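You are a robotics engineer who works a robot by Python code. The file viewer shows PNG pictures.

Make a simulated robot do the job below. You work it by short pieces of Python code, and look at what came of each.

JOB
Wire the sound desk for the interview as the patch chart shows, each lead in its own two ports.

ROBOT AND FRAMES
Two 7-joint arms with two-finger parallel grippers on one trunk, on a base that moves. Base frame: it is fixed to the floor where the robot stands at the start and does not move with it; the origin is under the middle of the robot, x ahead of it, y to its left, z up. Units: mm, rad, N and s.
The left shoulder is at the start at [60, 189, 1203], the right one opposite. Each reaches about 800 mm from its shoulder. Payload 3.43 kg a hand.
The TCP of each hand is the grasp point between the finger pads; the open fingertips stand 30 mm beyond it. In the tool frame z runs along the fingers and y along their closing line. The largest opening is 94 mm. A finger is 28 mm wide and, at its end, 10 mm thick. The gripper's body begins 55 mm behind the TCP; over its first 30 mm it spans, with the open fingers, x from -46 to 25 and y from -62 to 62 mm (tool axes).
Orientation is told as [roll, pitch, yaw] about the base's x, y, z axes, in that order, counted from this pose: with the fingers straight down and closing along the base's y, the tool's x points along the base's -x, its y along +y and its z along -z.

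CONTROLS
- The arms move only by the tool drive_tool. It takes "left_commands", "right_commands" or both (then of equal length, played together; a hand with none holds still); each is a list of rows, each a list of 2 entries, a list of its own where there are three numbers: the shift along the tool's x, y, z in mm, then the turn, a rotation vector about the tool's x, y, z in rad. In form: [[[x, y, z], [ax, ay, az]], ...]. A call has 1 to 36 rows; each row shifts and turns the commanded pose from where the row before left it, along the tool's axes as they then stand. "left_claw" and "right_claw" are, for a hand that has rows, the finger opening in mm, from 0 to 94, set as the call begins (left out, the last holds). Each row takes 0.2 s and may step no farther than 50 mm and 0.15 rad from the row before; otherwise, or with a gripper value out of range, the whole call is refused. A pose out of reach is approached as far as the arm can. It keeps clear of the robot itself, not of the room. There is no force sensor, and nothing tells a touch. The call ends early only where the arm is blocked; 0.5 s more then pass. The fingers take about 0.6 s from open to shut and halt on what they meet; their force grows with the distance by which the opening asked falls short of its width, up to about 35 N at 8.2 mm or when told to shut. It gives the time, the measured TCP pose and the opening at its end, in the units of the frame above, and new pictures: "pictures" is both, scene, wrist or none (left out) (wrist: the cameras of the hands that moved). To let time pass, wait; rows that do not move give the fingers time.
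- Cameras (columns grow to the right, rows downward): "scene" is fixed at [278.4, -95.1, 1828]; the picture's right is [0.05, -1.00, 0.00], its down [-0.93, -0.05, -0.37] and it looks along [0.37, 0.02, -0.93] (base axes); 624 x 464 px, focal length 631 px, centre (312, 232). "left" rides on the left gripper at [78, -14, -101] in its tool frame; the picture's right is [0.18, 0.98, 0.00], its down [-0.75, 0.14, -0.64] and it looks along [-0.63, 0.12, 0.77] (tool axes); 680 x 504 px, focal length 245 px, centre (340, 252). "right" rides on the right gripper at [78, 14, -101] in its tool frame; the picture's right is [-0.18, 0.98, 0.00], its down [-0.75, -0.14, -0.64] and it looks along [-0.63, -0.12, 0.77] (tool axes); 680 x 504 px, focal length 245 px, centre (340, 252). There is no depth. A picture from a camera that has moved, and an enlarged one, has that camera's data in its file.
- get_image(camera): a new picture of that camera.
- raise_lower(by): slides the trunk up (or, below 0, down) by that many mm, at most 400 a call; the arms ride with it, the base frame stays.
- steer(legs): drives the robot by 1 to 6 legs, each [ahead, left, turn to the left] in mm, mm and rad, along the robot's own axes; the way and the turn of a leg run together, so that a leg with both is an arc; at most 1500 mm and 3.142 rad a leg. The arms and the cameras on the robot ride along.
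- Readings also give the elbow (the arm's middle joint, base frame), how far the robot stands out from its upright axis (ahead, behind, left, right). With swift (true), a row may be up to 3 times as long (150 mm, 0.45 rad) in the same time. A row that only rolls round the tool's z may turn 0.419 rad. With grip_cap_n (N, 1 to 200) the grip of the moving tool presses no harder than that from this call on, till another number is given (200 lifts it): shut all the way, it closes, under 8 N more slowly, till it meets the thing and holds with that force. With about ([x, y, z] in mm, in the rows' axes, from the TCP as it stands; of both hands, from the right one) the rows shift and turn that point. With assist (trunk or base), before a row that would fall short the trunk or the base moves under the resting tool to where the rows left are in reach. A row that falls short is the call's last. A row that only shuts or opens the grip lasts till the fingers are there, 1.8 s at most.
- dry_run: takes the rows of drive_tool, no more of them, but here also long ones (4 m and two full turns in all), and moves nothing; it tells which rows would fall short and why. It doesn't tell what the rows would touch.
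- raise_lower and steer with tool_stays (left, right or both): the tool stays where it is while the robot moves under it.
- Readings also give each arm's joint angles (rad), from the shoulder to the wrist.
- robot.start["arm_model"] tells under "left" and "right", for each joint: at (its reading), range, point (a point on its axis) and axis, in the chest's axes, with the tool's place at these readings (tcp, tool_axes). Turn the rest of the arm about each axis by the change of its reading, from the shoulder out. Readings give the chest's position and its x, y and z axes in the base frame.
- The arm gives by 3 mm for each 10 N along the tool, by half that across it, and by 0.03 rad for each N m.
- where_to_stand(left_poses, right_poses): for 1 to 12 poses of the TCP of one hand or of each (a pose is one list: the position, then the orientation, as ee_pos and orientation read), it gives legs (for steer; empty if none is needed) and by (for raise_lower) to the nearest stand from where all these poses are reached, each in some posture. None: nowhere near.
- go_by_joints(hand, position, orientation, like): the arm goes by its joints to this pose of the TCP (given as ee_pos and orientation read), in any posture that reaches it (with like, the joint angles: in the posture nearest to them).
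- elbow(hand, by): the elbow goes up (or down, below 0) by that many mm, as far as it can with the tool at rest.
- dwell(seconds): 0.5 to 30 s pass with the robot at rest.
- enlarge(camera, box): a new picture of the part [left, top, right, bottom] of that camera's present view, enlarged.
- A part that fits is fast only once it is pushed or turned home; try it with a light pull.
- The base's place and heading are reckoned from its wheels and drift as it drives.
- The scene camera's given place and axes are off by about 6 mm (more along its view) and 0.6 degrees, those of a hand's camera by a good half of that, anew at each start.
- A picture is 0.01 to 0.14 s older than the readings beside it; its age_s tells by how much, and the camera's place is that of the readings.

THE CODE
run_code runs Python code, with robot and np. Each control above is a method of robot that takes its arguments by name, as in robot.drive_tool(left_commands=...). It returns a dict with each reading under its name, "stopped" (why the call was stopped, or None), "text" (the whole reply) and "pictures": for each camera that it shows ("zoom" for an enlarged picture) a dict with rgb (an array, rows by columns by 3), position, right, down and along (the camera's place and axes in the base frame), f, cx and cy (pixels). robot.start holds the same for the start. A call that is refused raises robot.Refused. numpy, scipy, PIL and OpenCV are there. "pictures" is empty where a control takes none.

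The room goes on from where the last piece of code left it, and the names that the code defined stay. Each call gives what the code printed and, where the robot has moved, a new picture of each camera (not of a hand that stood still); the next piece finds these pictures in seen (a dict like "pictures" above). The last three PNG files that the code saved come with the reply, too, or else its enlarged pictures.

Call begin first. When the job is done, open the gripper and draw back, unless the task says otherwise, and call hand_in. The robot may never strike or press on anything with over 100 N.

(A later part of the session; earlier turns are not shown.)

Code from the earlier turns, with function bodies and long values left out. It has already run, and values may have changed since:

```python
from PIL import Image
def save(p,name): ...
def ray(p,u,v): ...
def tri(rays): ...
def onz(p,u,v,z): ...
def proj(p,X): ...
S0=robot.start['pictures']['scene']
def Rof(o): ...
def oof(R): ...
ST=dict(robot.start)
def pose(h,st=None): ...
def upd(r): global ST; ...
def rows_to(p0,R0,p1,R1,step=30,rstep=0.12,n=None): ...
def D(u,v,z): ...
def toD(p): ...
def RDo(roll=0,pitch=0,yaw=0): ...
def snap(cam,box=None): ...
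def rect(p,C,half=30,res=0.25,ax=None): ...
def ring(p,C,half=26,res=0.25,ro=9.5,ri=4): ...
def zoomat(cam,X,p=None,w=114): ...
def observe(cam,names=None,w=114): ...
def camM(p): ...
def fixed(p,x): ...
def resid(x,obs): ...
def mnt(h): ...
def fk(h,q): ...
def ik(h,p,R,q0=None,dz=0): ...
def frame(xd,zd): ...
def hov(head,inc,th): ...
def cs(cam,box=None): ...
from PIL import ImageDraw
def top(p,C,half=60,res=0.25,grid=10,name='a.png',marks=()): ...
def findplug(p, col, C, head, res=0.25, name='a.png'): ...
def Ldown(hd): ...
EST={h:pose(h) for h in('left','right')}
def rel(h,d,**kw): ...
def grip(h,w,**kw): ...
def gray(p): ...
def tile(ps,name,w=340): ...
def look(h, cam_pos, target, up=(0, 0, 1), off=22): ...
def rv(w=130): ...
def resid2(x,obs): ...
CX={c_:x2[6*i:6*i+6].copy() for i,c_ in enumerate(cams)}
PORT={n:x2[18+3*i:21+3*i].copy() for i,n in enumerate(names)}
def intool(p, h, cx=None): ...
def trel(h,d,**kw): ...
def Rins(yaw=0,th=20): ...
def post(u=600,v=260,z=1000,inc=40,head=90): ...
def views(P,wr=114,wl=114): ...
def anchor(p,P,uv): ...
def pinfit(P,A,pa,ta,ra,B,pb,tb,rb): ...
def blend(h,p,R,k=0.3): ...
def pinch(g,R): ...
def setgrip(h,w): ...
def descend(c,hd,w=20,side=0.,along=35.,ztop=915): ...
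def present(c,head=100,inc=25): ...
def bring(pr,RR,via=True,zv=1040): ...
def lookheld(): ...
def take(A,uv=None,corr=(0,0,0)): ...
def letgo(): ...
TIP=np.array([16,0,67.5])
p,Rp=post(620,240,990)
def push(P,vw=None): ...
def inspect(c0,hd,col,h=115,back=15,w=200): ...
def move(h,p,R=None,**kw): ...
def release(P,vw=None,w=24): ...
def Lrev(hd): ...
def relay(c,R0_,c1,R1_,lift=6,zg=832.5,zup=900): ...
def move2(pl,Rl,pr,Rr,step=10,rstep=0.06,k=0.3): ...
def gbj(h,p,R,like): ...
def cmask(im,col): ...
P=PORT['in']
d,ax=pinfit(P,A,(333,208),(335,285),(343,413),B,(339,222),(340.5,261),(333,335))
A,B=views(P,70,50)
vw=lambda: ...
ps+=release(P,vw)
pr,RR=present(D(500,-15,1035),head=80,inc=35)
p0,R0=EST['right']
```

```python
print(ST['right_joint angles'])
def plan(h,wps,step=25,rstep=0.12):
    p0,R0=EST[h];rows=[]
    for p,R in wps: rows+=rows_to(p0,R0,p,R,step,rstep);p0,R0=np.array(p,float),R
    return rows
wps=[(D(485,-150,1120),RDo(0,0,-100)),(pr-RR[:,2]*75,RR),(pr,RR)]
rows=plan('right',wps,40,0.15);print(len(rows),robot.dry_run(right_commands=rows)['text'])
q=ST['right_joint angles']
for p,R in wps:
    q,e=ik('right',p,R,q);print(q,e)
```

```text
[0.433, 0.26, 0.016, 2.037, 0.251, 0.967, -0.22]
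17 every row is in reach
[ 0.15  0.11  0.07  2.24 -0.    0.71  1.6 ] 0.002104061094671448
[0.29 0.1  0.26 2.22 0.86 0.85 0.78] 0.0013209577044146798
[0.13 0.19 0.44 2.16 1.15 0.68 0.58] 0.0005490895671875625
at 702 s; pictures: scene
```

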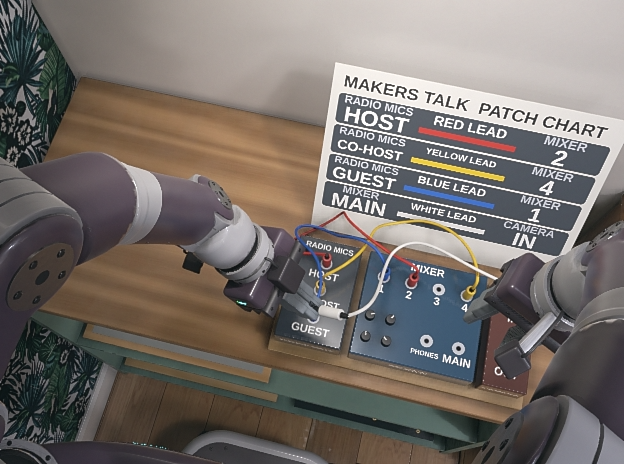

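```python
move('right',*wps[0],step=20,k=0.5,quiet=True)
move('right',*wps[1],step=15,rstep=0.08,k=0.5,quiet=True)
move('right',pr-RR[:,2]*55,RR,step=10,k=0.3)
A,B=lookheld()
```

```text
right at [ 491.46  -58.84 1100.4 ] err [-0.77  0.22  1.51] 0.002 rad w 40.5
at 708 s; pictures: scene, right, a.png, b.png
```

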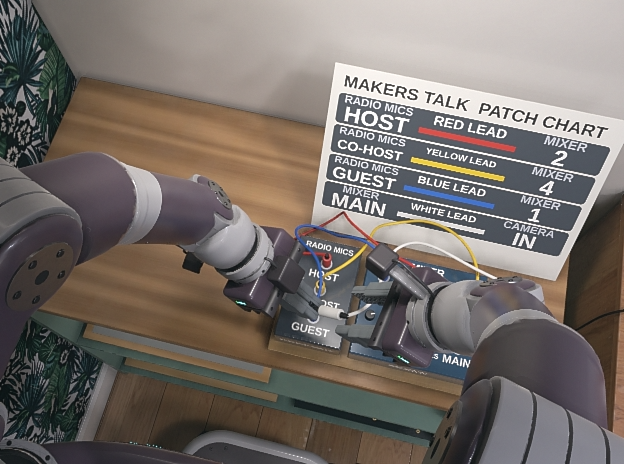

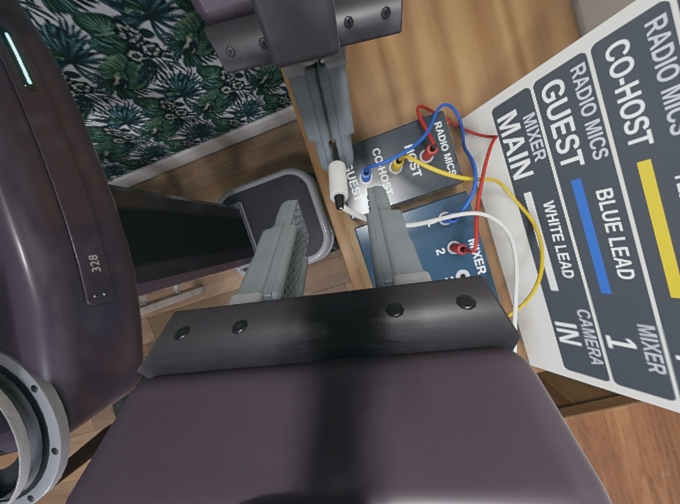

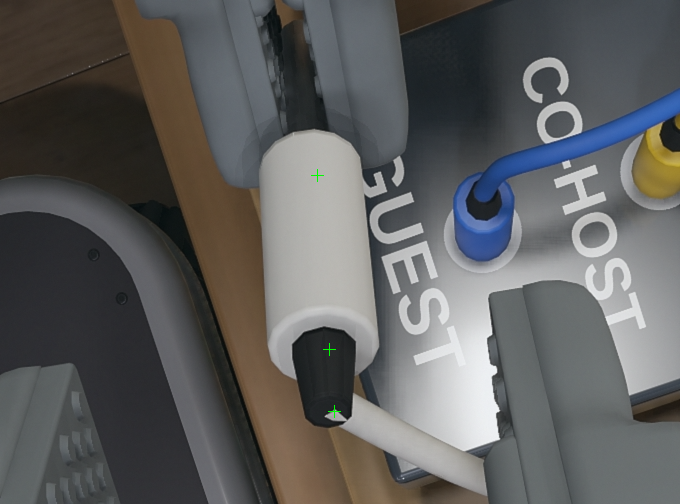

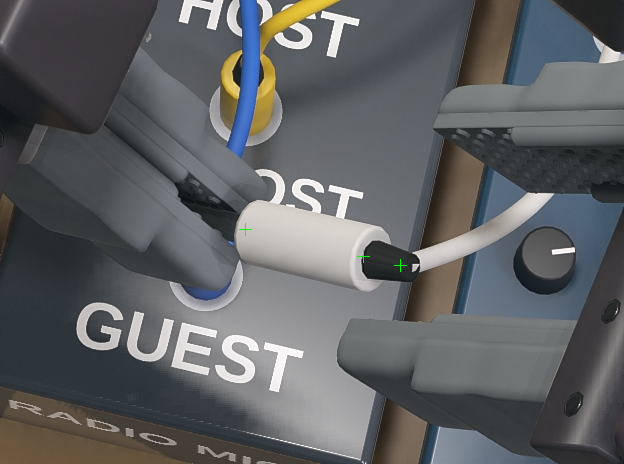

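```python
tl,Rl=EST['left'];Q=[]
for ra,rb in [((310,178),(250,229)),((323,350),(371,259)),((329,412),(411,267))]:
    X,e=tri([ray(A,*ra),ray(B,*rb)]);Q.append(Rl.T@(X-tl));print(Q[-1],e)
corr=(Q[0]+Q[1])/2-[-33,0,24]+[-0.5,0,0];corr[1]=0.5;print(corr)
assert np.linalg.norm(corr)<4
ps=take(A,corr=corr);letgo();tile(ps,'a.png')
p,Rp=post(470,230,1080,inc=40,head=92);move('left',p,Rp,claw=94)
P=PORT['main']
R=Rins(-60);move('right',D(510,-110,990)-R@TIP,R,step=10,rstep=0.07)
print(ST['right_joint angles'])
```

```text
[-20.5   -0.61  21.17] [0.11, 0.11]
[-52.49  -0.62  21.21] [0.73, 0.73]
[-62.62  -0.37  21.22] [0.88, 0.88]
[-3.99  0.5  -2.81]
Traceback (most recent call last):
  File "code93", line 5, in <module>
    assert np.linalg.norm(corr)<4
           ^^^^^^^^^^^^^^^^^^^^^^
AssertionError
at 708 s; pictures: none, as the robot has not moved
```

```python
ps=take(A,corr=np.array([-3.0,0.5,-2.0]));letgo();tile(ps,'a.png')
p,Rp=post(470,230,1080,inc=40,head=92);move('left',p,Rp,claw=94)
P=PORT['main']
R=Rins(-60);move('right',D(510,-110,990)-R@TIP,R,step=10,rstep=0.07)
print(ST['right_joint angles'])
```

```text
advance [ 0.78  0.91 51.16]
right at [ 498.06  -30.69 1058.1 ] err [-0.03 -1.09  0.19] 0.005 rad w 34.4
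right width 12.7
left at [ 487.7   106.32 1052.4 ] err [-1.15  0.41 -0.37] 0.004 rad w 93.6
right at [ 506.16 -104.59 1059.3 ] err [ 0.19 -1.56  0.4 ] 0.008 rad w 12.7
[-0.234, 0.183, 0.26, 2.26, -0.808, 0.466, 2.021]
at 719 s; pictures: scene, right, left, a.png
```

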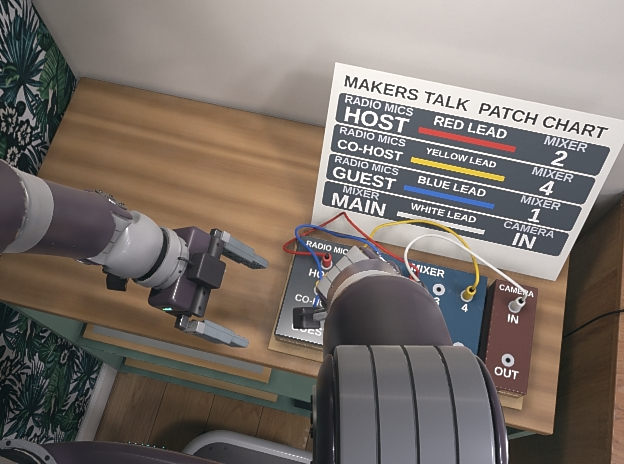

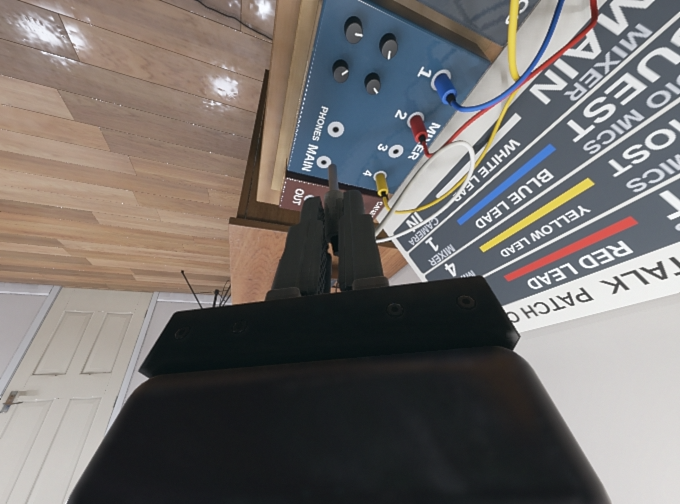

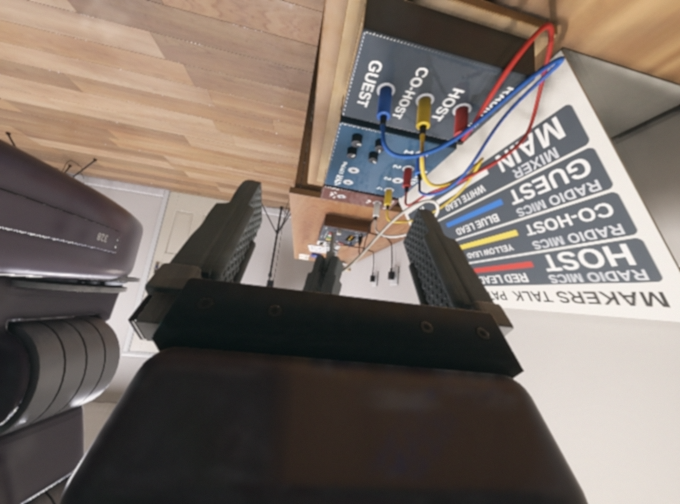

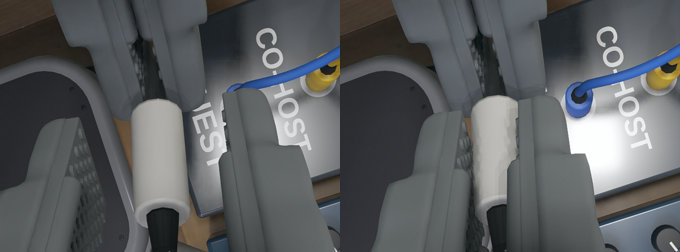

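```python
R=Rins(-25)
wps=[(P+[0,0,70]-R@TIP,R),(P+[0,0,12]-R@TIP,R),(P+[0,0,-32]-R@TIP,R)]
t=robot.dry_run(right_commands=plan('right',wps,20,0.1))['text'];print(t);assert 'every row' in t
move('right',*wps[0],step=10,rstep=0.07)
move('right',*wps[1],step=8)
print(ST['right_joint angles'])
A,B=views(P,114,90);save(A,'a.png');save(B,'b.png');print(proj(A,P),proj(B,P))
```

```text
every row is in reach
right at [ 530.08 -209.36  996.7 ] err [-0.42 -0.99  1.57] 0.006 rad w 12.7
right at [ 529.41 -210.1   935.7 ] err [-1.09 -1.73 -1.43] 0.004 rad w 12.7
[0.267, -0.063, 1.333, 1.543, -1.792, 0.059, 1.955]
[317.96 188.48] [332.89 205.93]
at 724 s; pictures: scene, right, a.png, b.png
```

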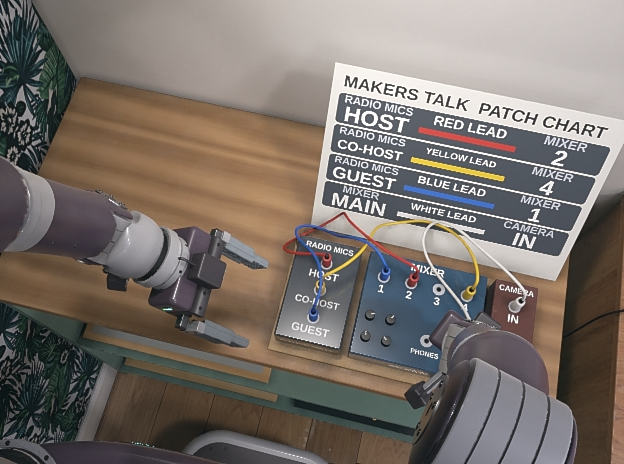

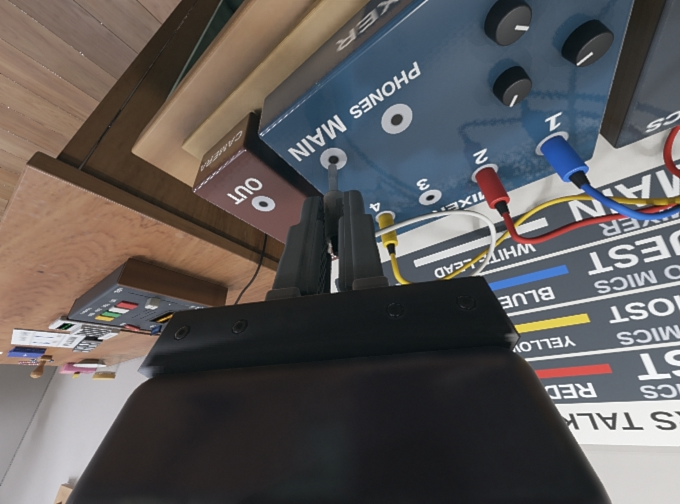

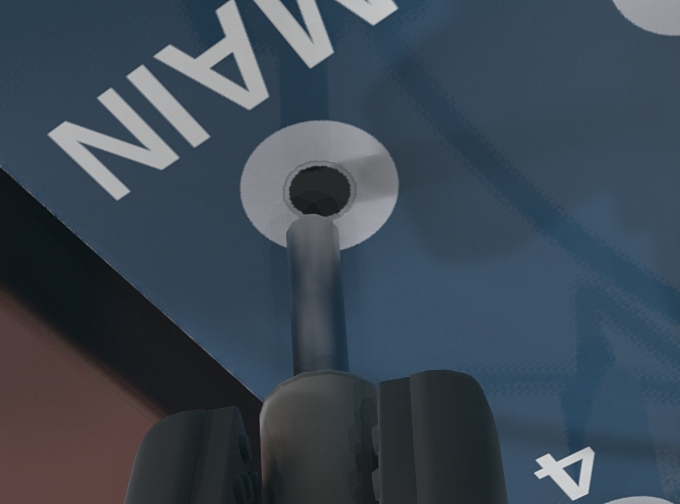

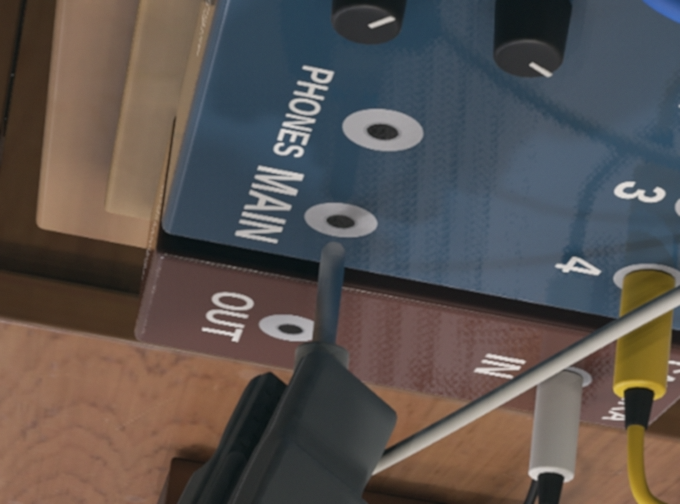

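```python
d,ax=pinfit(P,A,(319.5,190),(313,238.5),(321,368),B,(341,221),(332.5,254),(324,338))
move('right',EST['right'][0]-d+[0,0,5.5],step=3,k=0)
print(ST['right_joint angles'])
A,B=views(P,70,50);tile([A,B],'a.png',w=450)
```

```text
tip ball rel port [-1.08 -0.64  9.2 ] [0.03, 0.03] axis [ -1.78   0.94 -99.98]
right at [ 532.3  -208.73  931.5 ] err [ 1.04 -0.48 -1.5 ] 0.006 rad w 12.7
[0.264, -0.054, 1.344, 1.522, -1.789, 0.059, 1.957]
at 724 s; pictures: scene, right, a.png
```

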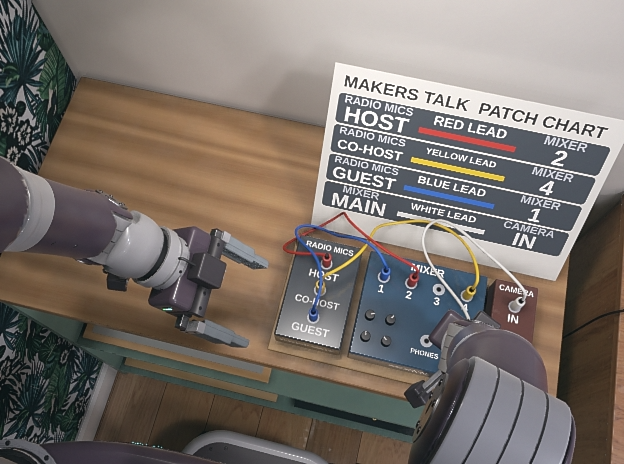

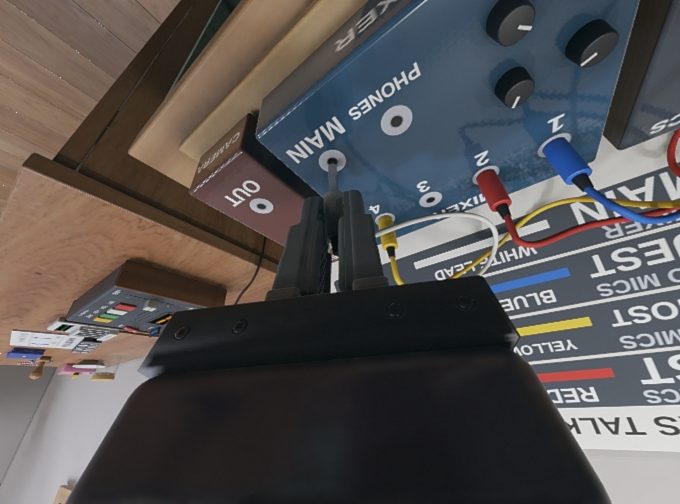

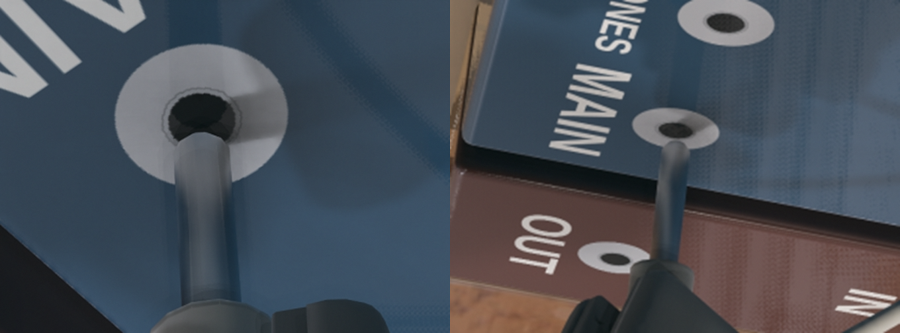

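```python
rel('right',[-0.3,0,0],k=0,quiet=True)
vw=lambda: list(views(P,70,50))
ps=push(P,vw);ps+=release(P,vw);tile(ps,'a.png',w=400);print(ST['right_joint angles'])
```

```text
lag -0.0
lag 2.5
right at [ 531.11 -207.33  901.  ] err [0.16 0.92 3.  ] 0.004 rad w 12.7
right at [ 529.85 -208.18  898.8 ] err [-1.1   0.07  2.8 ] 0.004 rad w 12.7
right at [ 529.93 -208.06  898.8 ] err [-1.02  0.19  4.8 ] 0.005 rad w 12.7
right at [ 529.81 -207.98  898.8 ] err [-1.14  0.26  6.8 ] 0.006 rad w 12.7
right at [ 529.7 -207.9  898.7] err [-1.26  0.34  8.7 ] 0.006 rad w 12.7
travel 34.3 lag 8.7
after pull moved 0.2
right at [ 529.93 -208.06  898.8 ] err [-1.02  0.19  5.3 ] 0.003 rad w 12.7
final 0.1
[0.246, 0.072, 0.522, 2.206, -1.553, 0.066, 1.735]
at 738 s; pictures: scene, right, a.png
```

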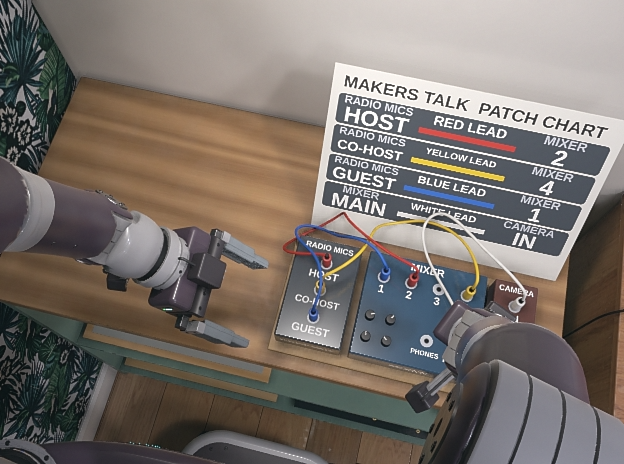

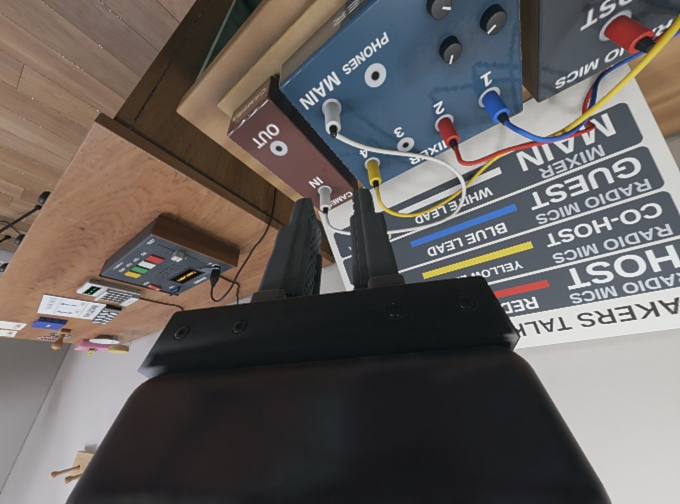

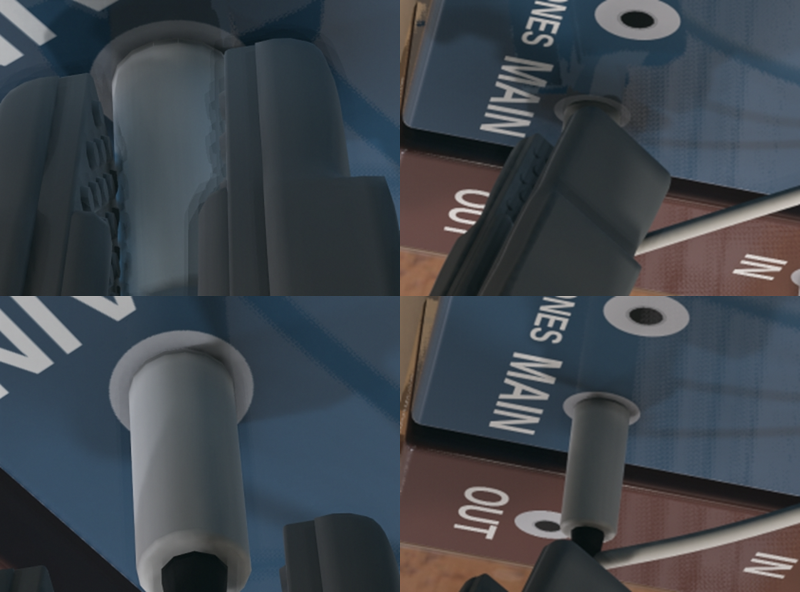

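```python
wps=[(D(450,-250,1060),RDo(0,0,0))]
t=robot.dry_run(right_commands=plan('right',wps,20,0.1))['text'];print(t)
if 'every row' in t: move('right',*wps[0],step=20,claw=94)
p,Rp=post(400,260,965,inc=42,head=112)
t=robot.dry_run(left_commands=plan('left',[(p,Rp)],25,0.1))['text'];print(t,toD(p))
if 'every row' in t: move('left',p,Rp,step=20)
ims=[]
for n in ['host','cohost','guest','m1','m2','m4','main','in']:
    z=snap('left');z=fixed(zoomat('left',PORT[n]+[0,0,15],p=fixed(z,CX['left']),w=46 if n in('host','cohost','guest') else 36),CX['left'])
    I=Image.fromarray(z['rgb'].astype(np.uint8)).rotate(180).resize((340,252));ImageDraw.Draw(I).text((5,5),n,fill='lime');ims.append(I)
tile(ims,'a.png')
save(snap('left',[220,80,480,270]),'b.png')
```

```text
every row is in reach
right at [ 449.87 -248.2  1060.4 ] err [-0.13  1.8   0.4 ] 0.004 rad w 93.5
every row is in reach [460.48 149.03 942.13]
left at [459.65 148.38 942.8 ] err [-0.83 -0.65  0.67] 0.005 rad w 93.6
at 743 s; pictures: scene, right, left, a.png, b.png
```

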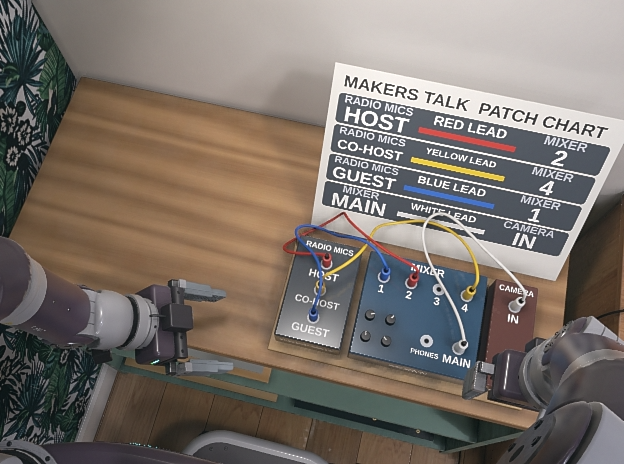

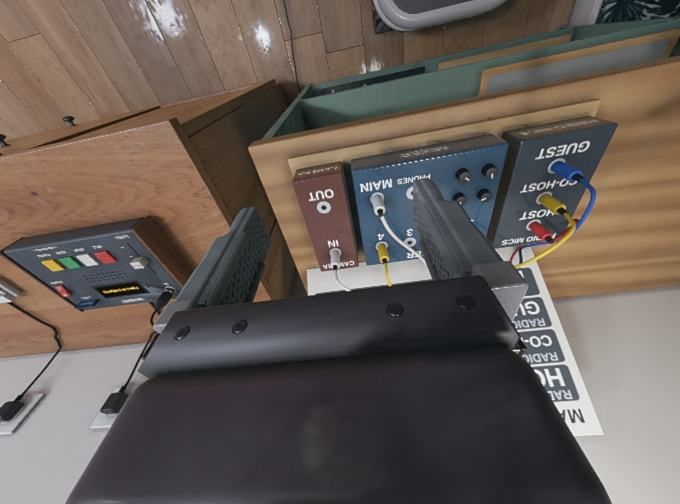

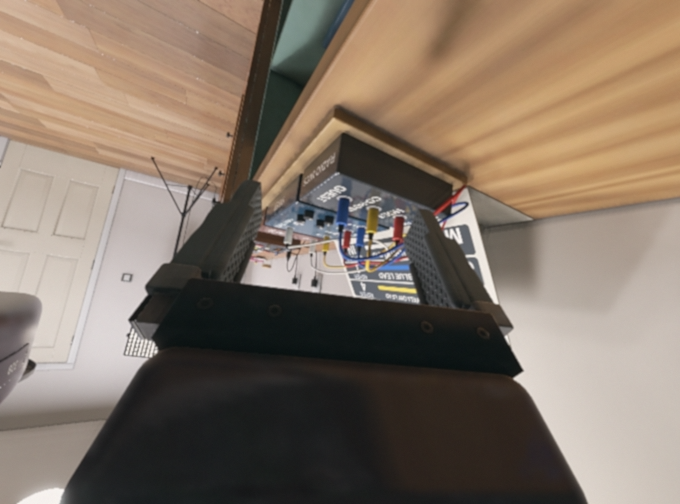

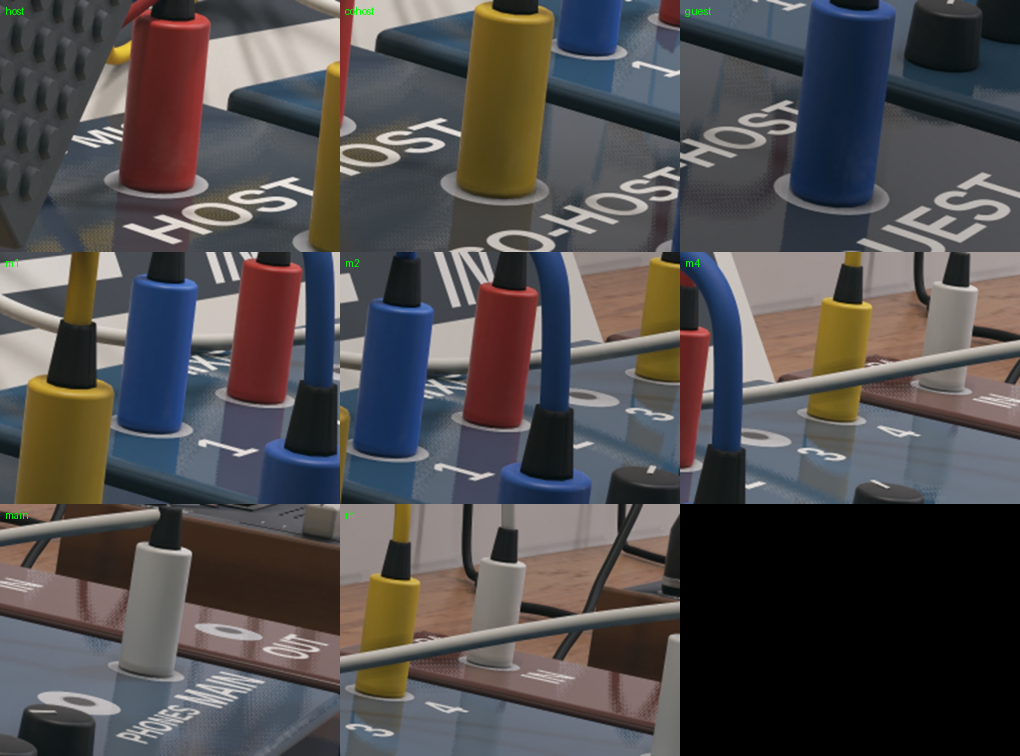

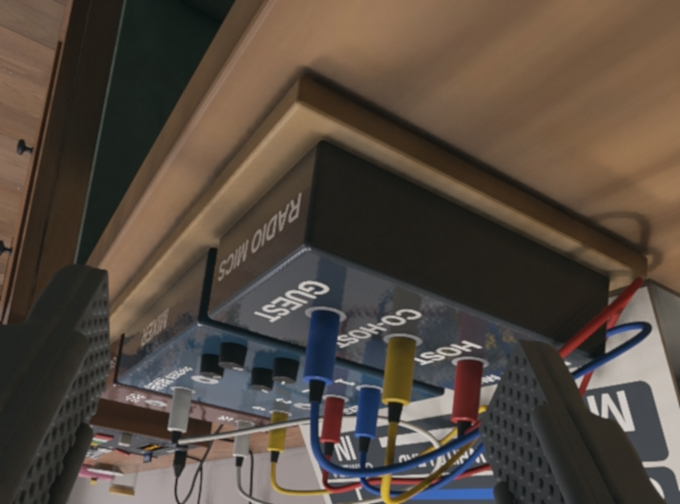

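```python
rel('left',[-10,80,90],step=20,quiet=True)
wps=[(D(440,300,1060),RDo(0,0,-40))]
t=robot.dry_run(left_commands=plan('left',wps,20,0.1))['text'];print(t)
if 'every row' in t: move('left',*wps[0],step=20,rstep=0.1)
move('right',D(410,-260,1070),step=20)
upd(robot.steer(legs=[[-130,0,0]]))
upd(robot.dwell(seconds=4))
print(ST['left_width'],ST['right_width'],toD(pose('left')[0]),toD(pose('right')[0]))
save(snap('scene',[260,200,560,420]),'a.png')
s=snap('scene');I0=Image.fromarray(S0['rgb'].astype(np.uint8));I1=Image.fromarray(s['rgb'].astype(np.uint8))
tile([I0.crop((260,50,624,420)),I1.crop((260,50,624,420))],'b.png',w=480)
```

```text
every row is in reach
left at [ 439.52  301.23 1060.1 ] err [-0.48  1.23  0.1 ] 0.005 rad w 93.6
right at [ 409.36 -260.48 1070.5 ] err [-0.64 -0.48  0.5 ] 0.002 rad w 93.5
93.6 93.5 [ 307.97  299.55 1060.5 ] [ 279.33 -261.04 1070.6 ]
at 754 s; pictures: scene, right, left, a.png, b.png
```

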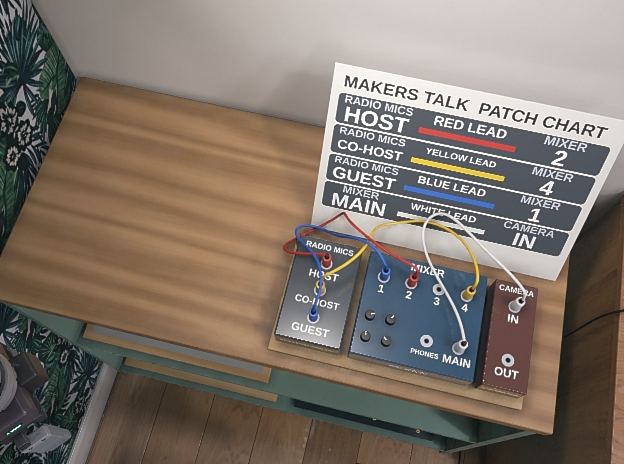

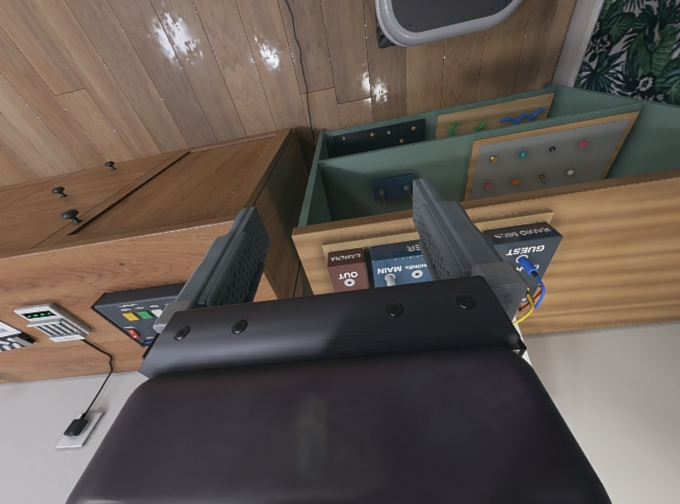

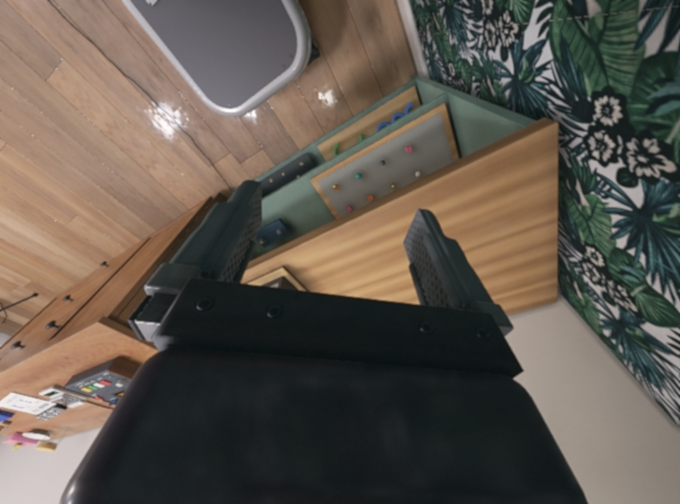

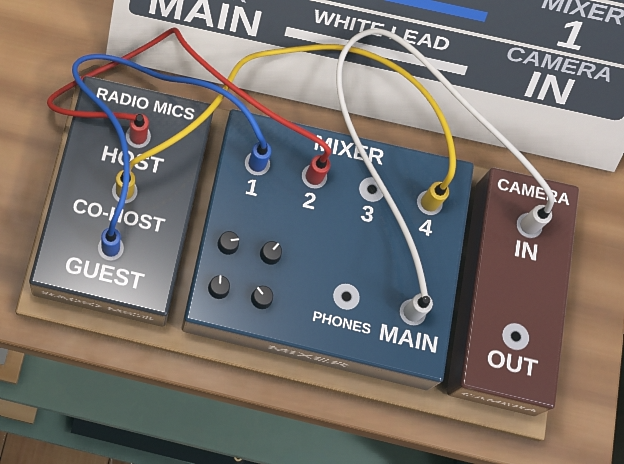

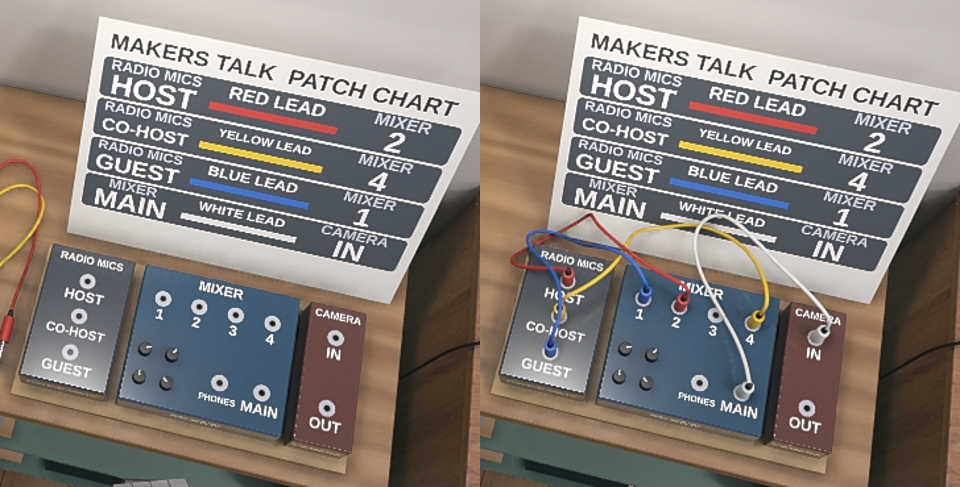

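Request:
hand_in()

```text
Handed in.
```

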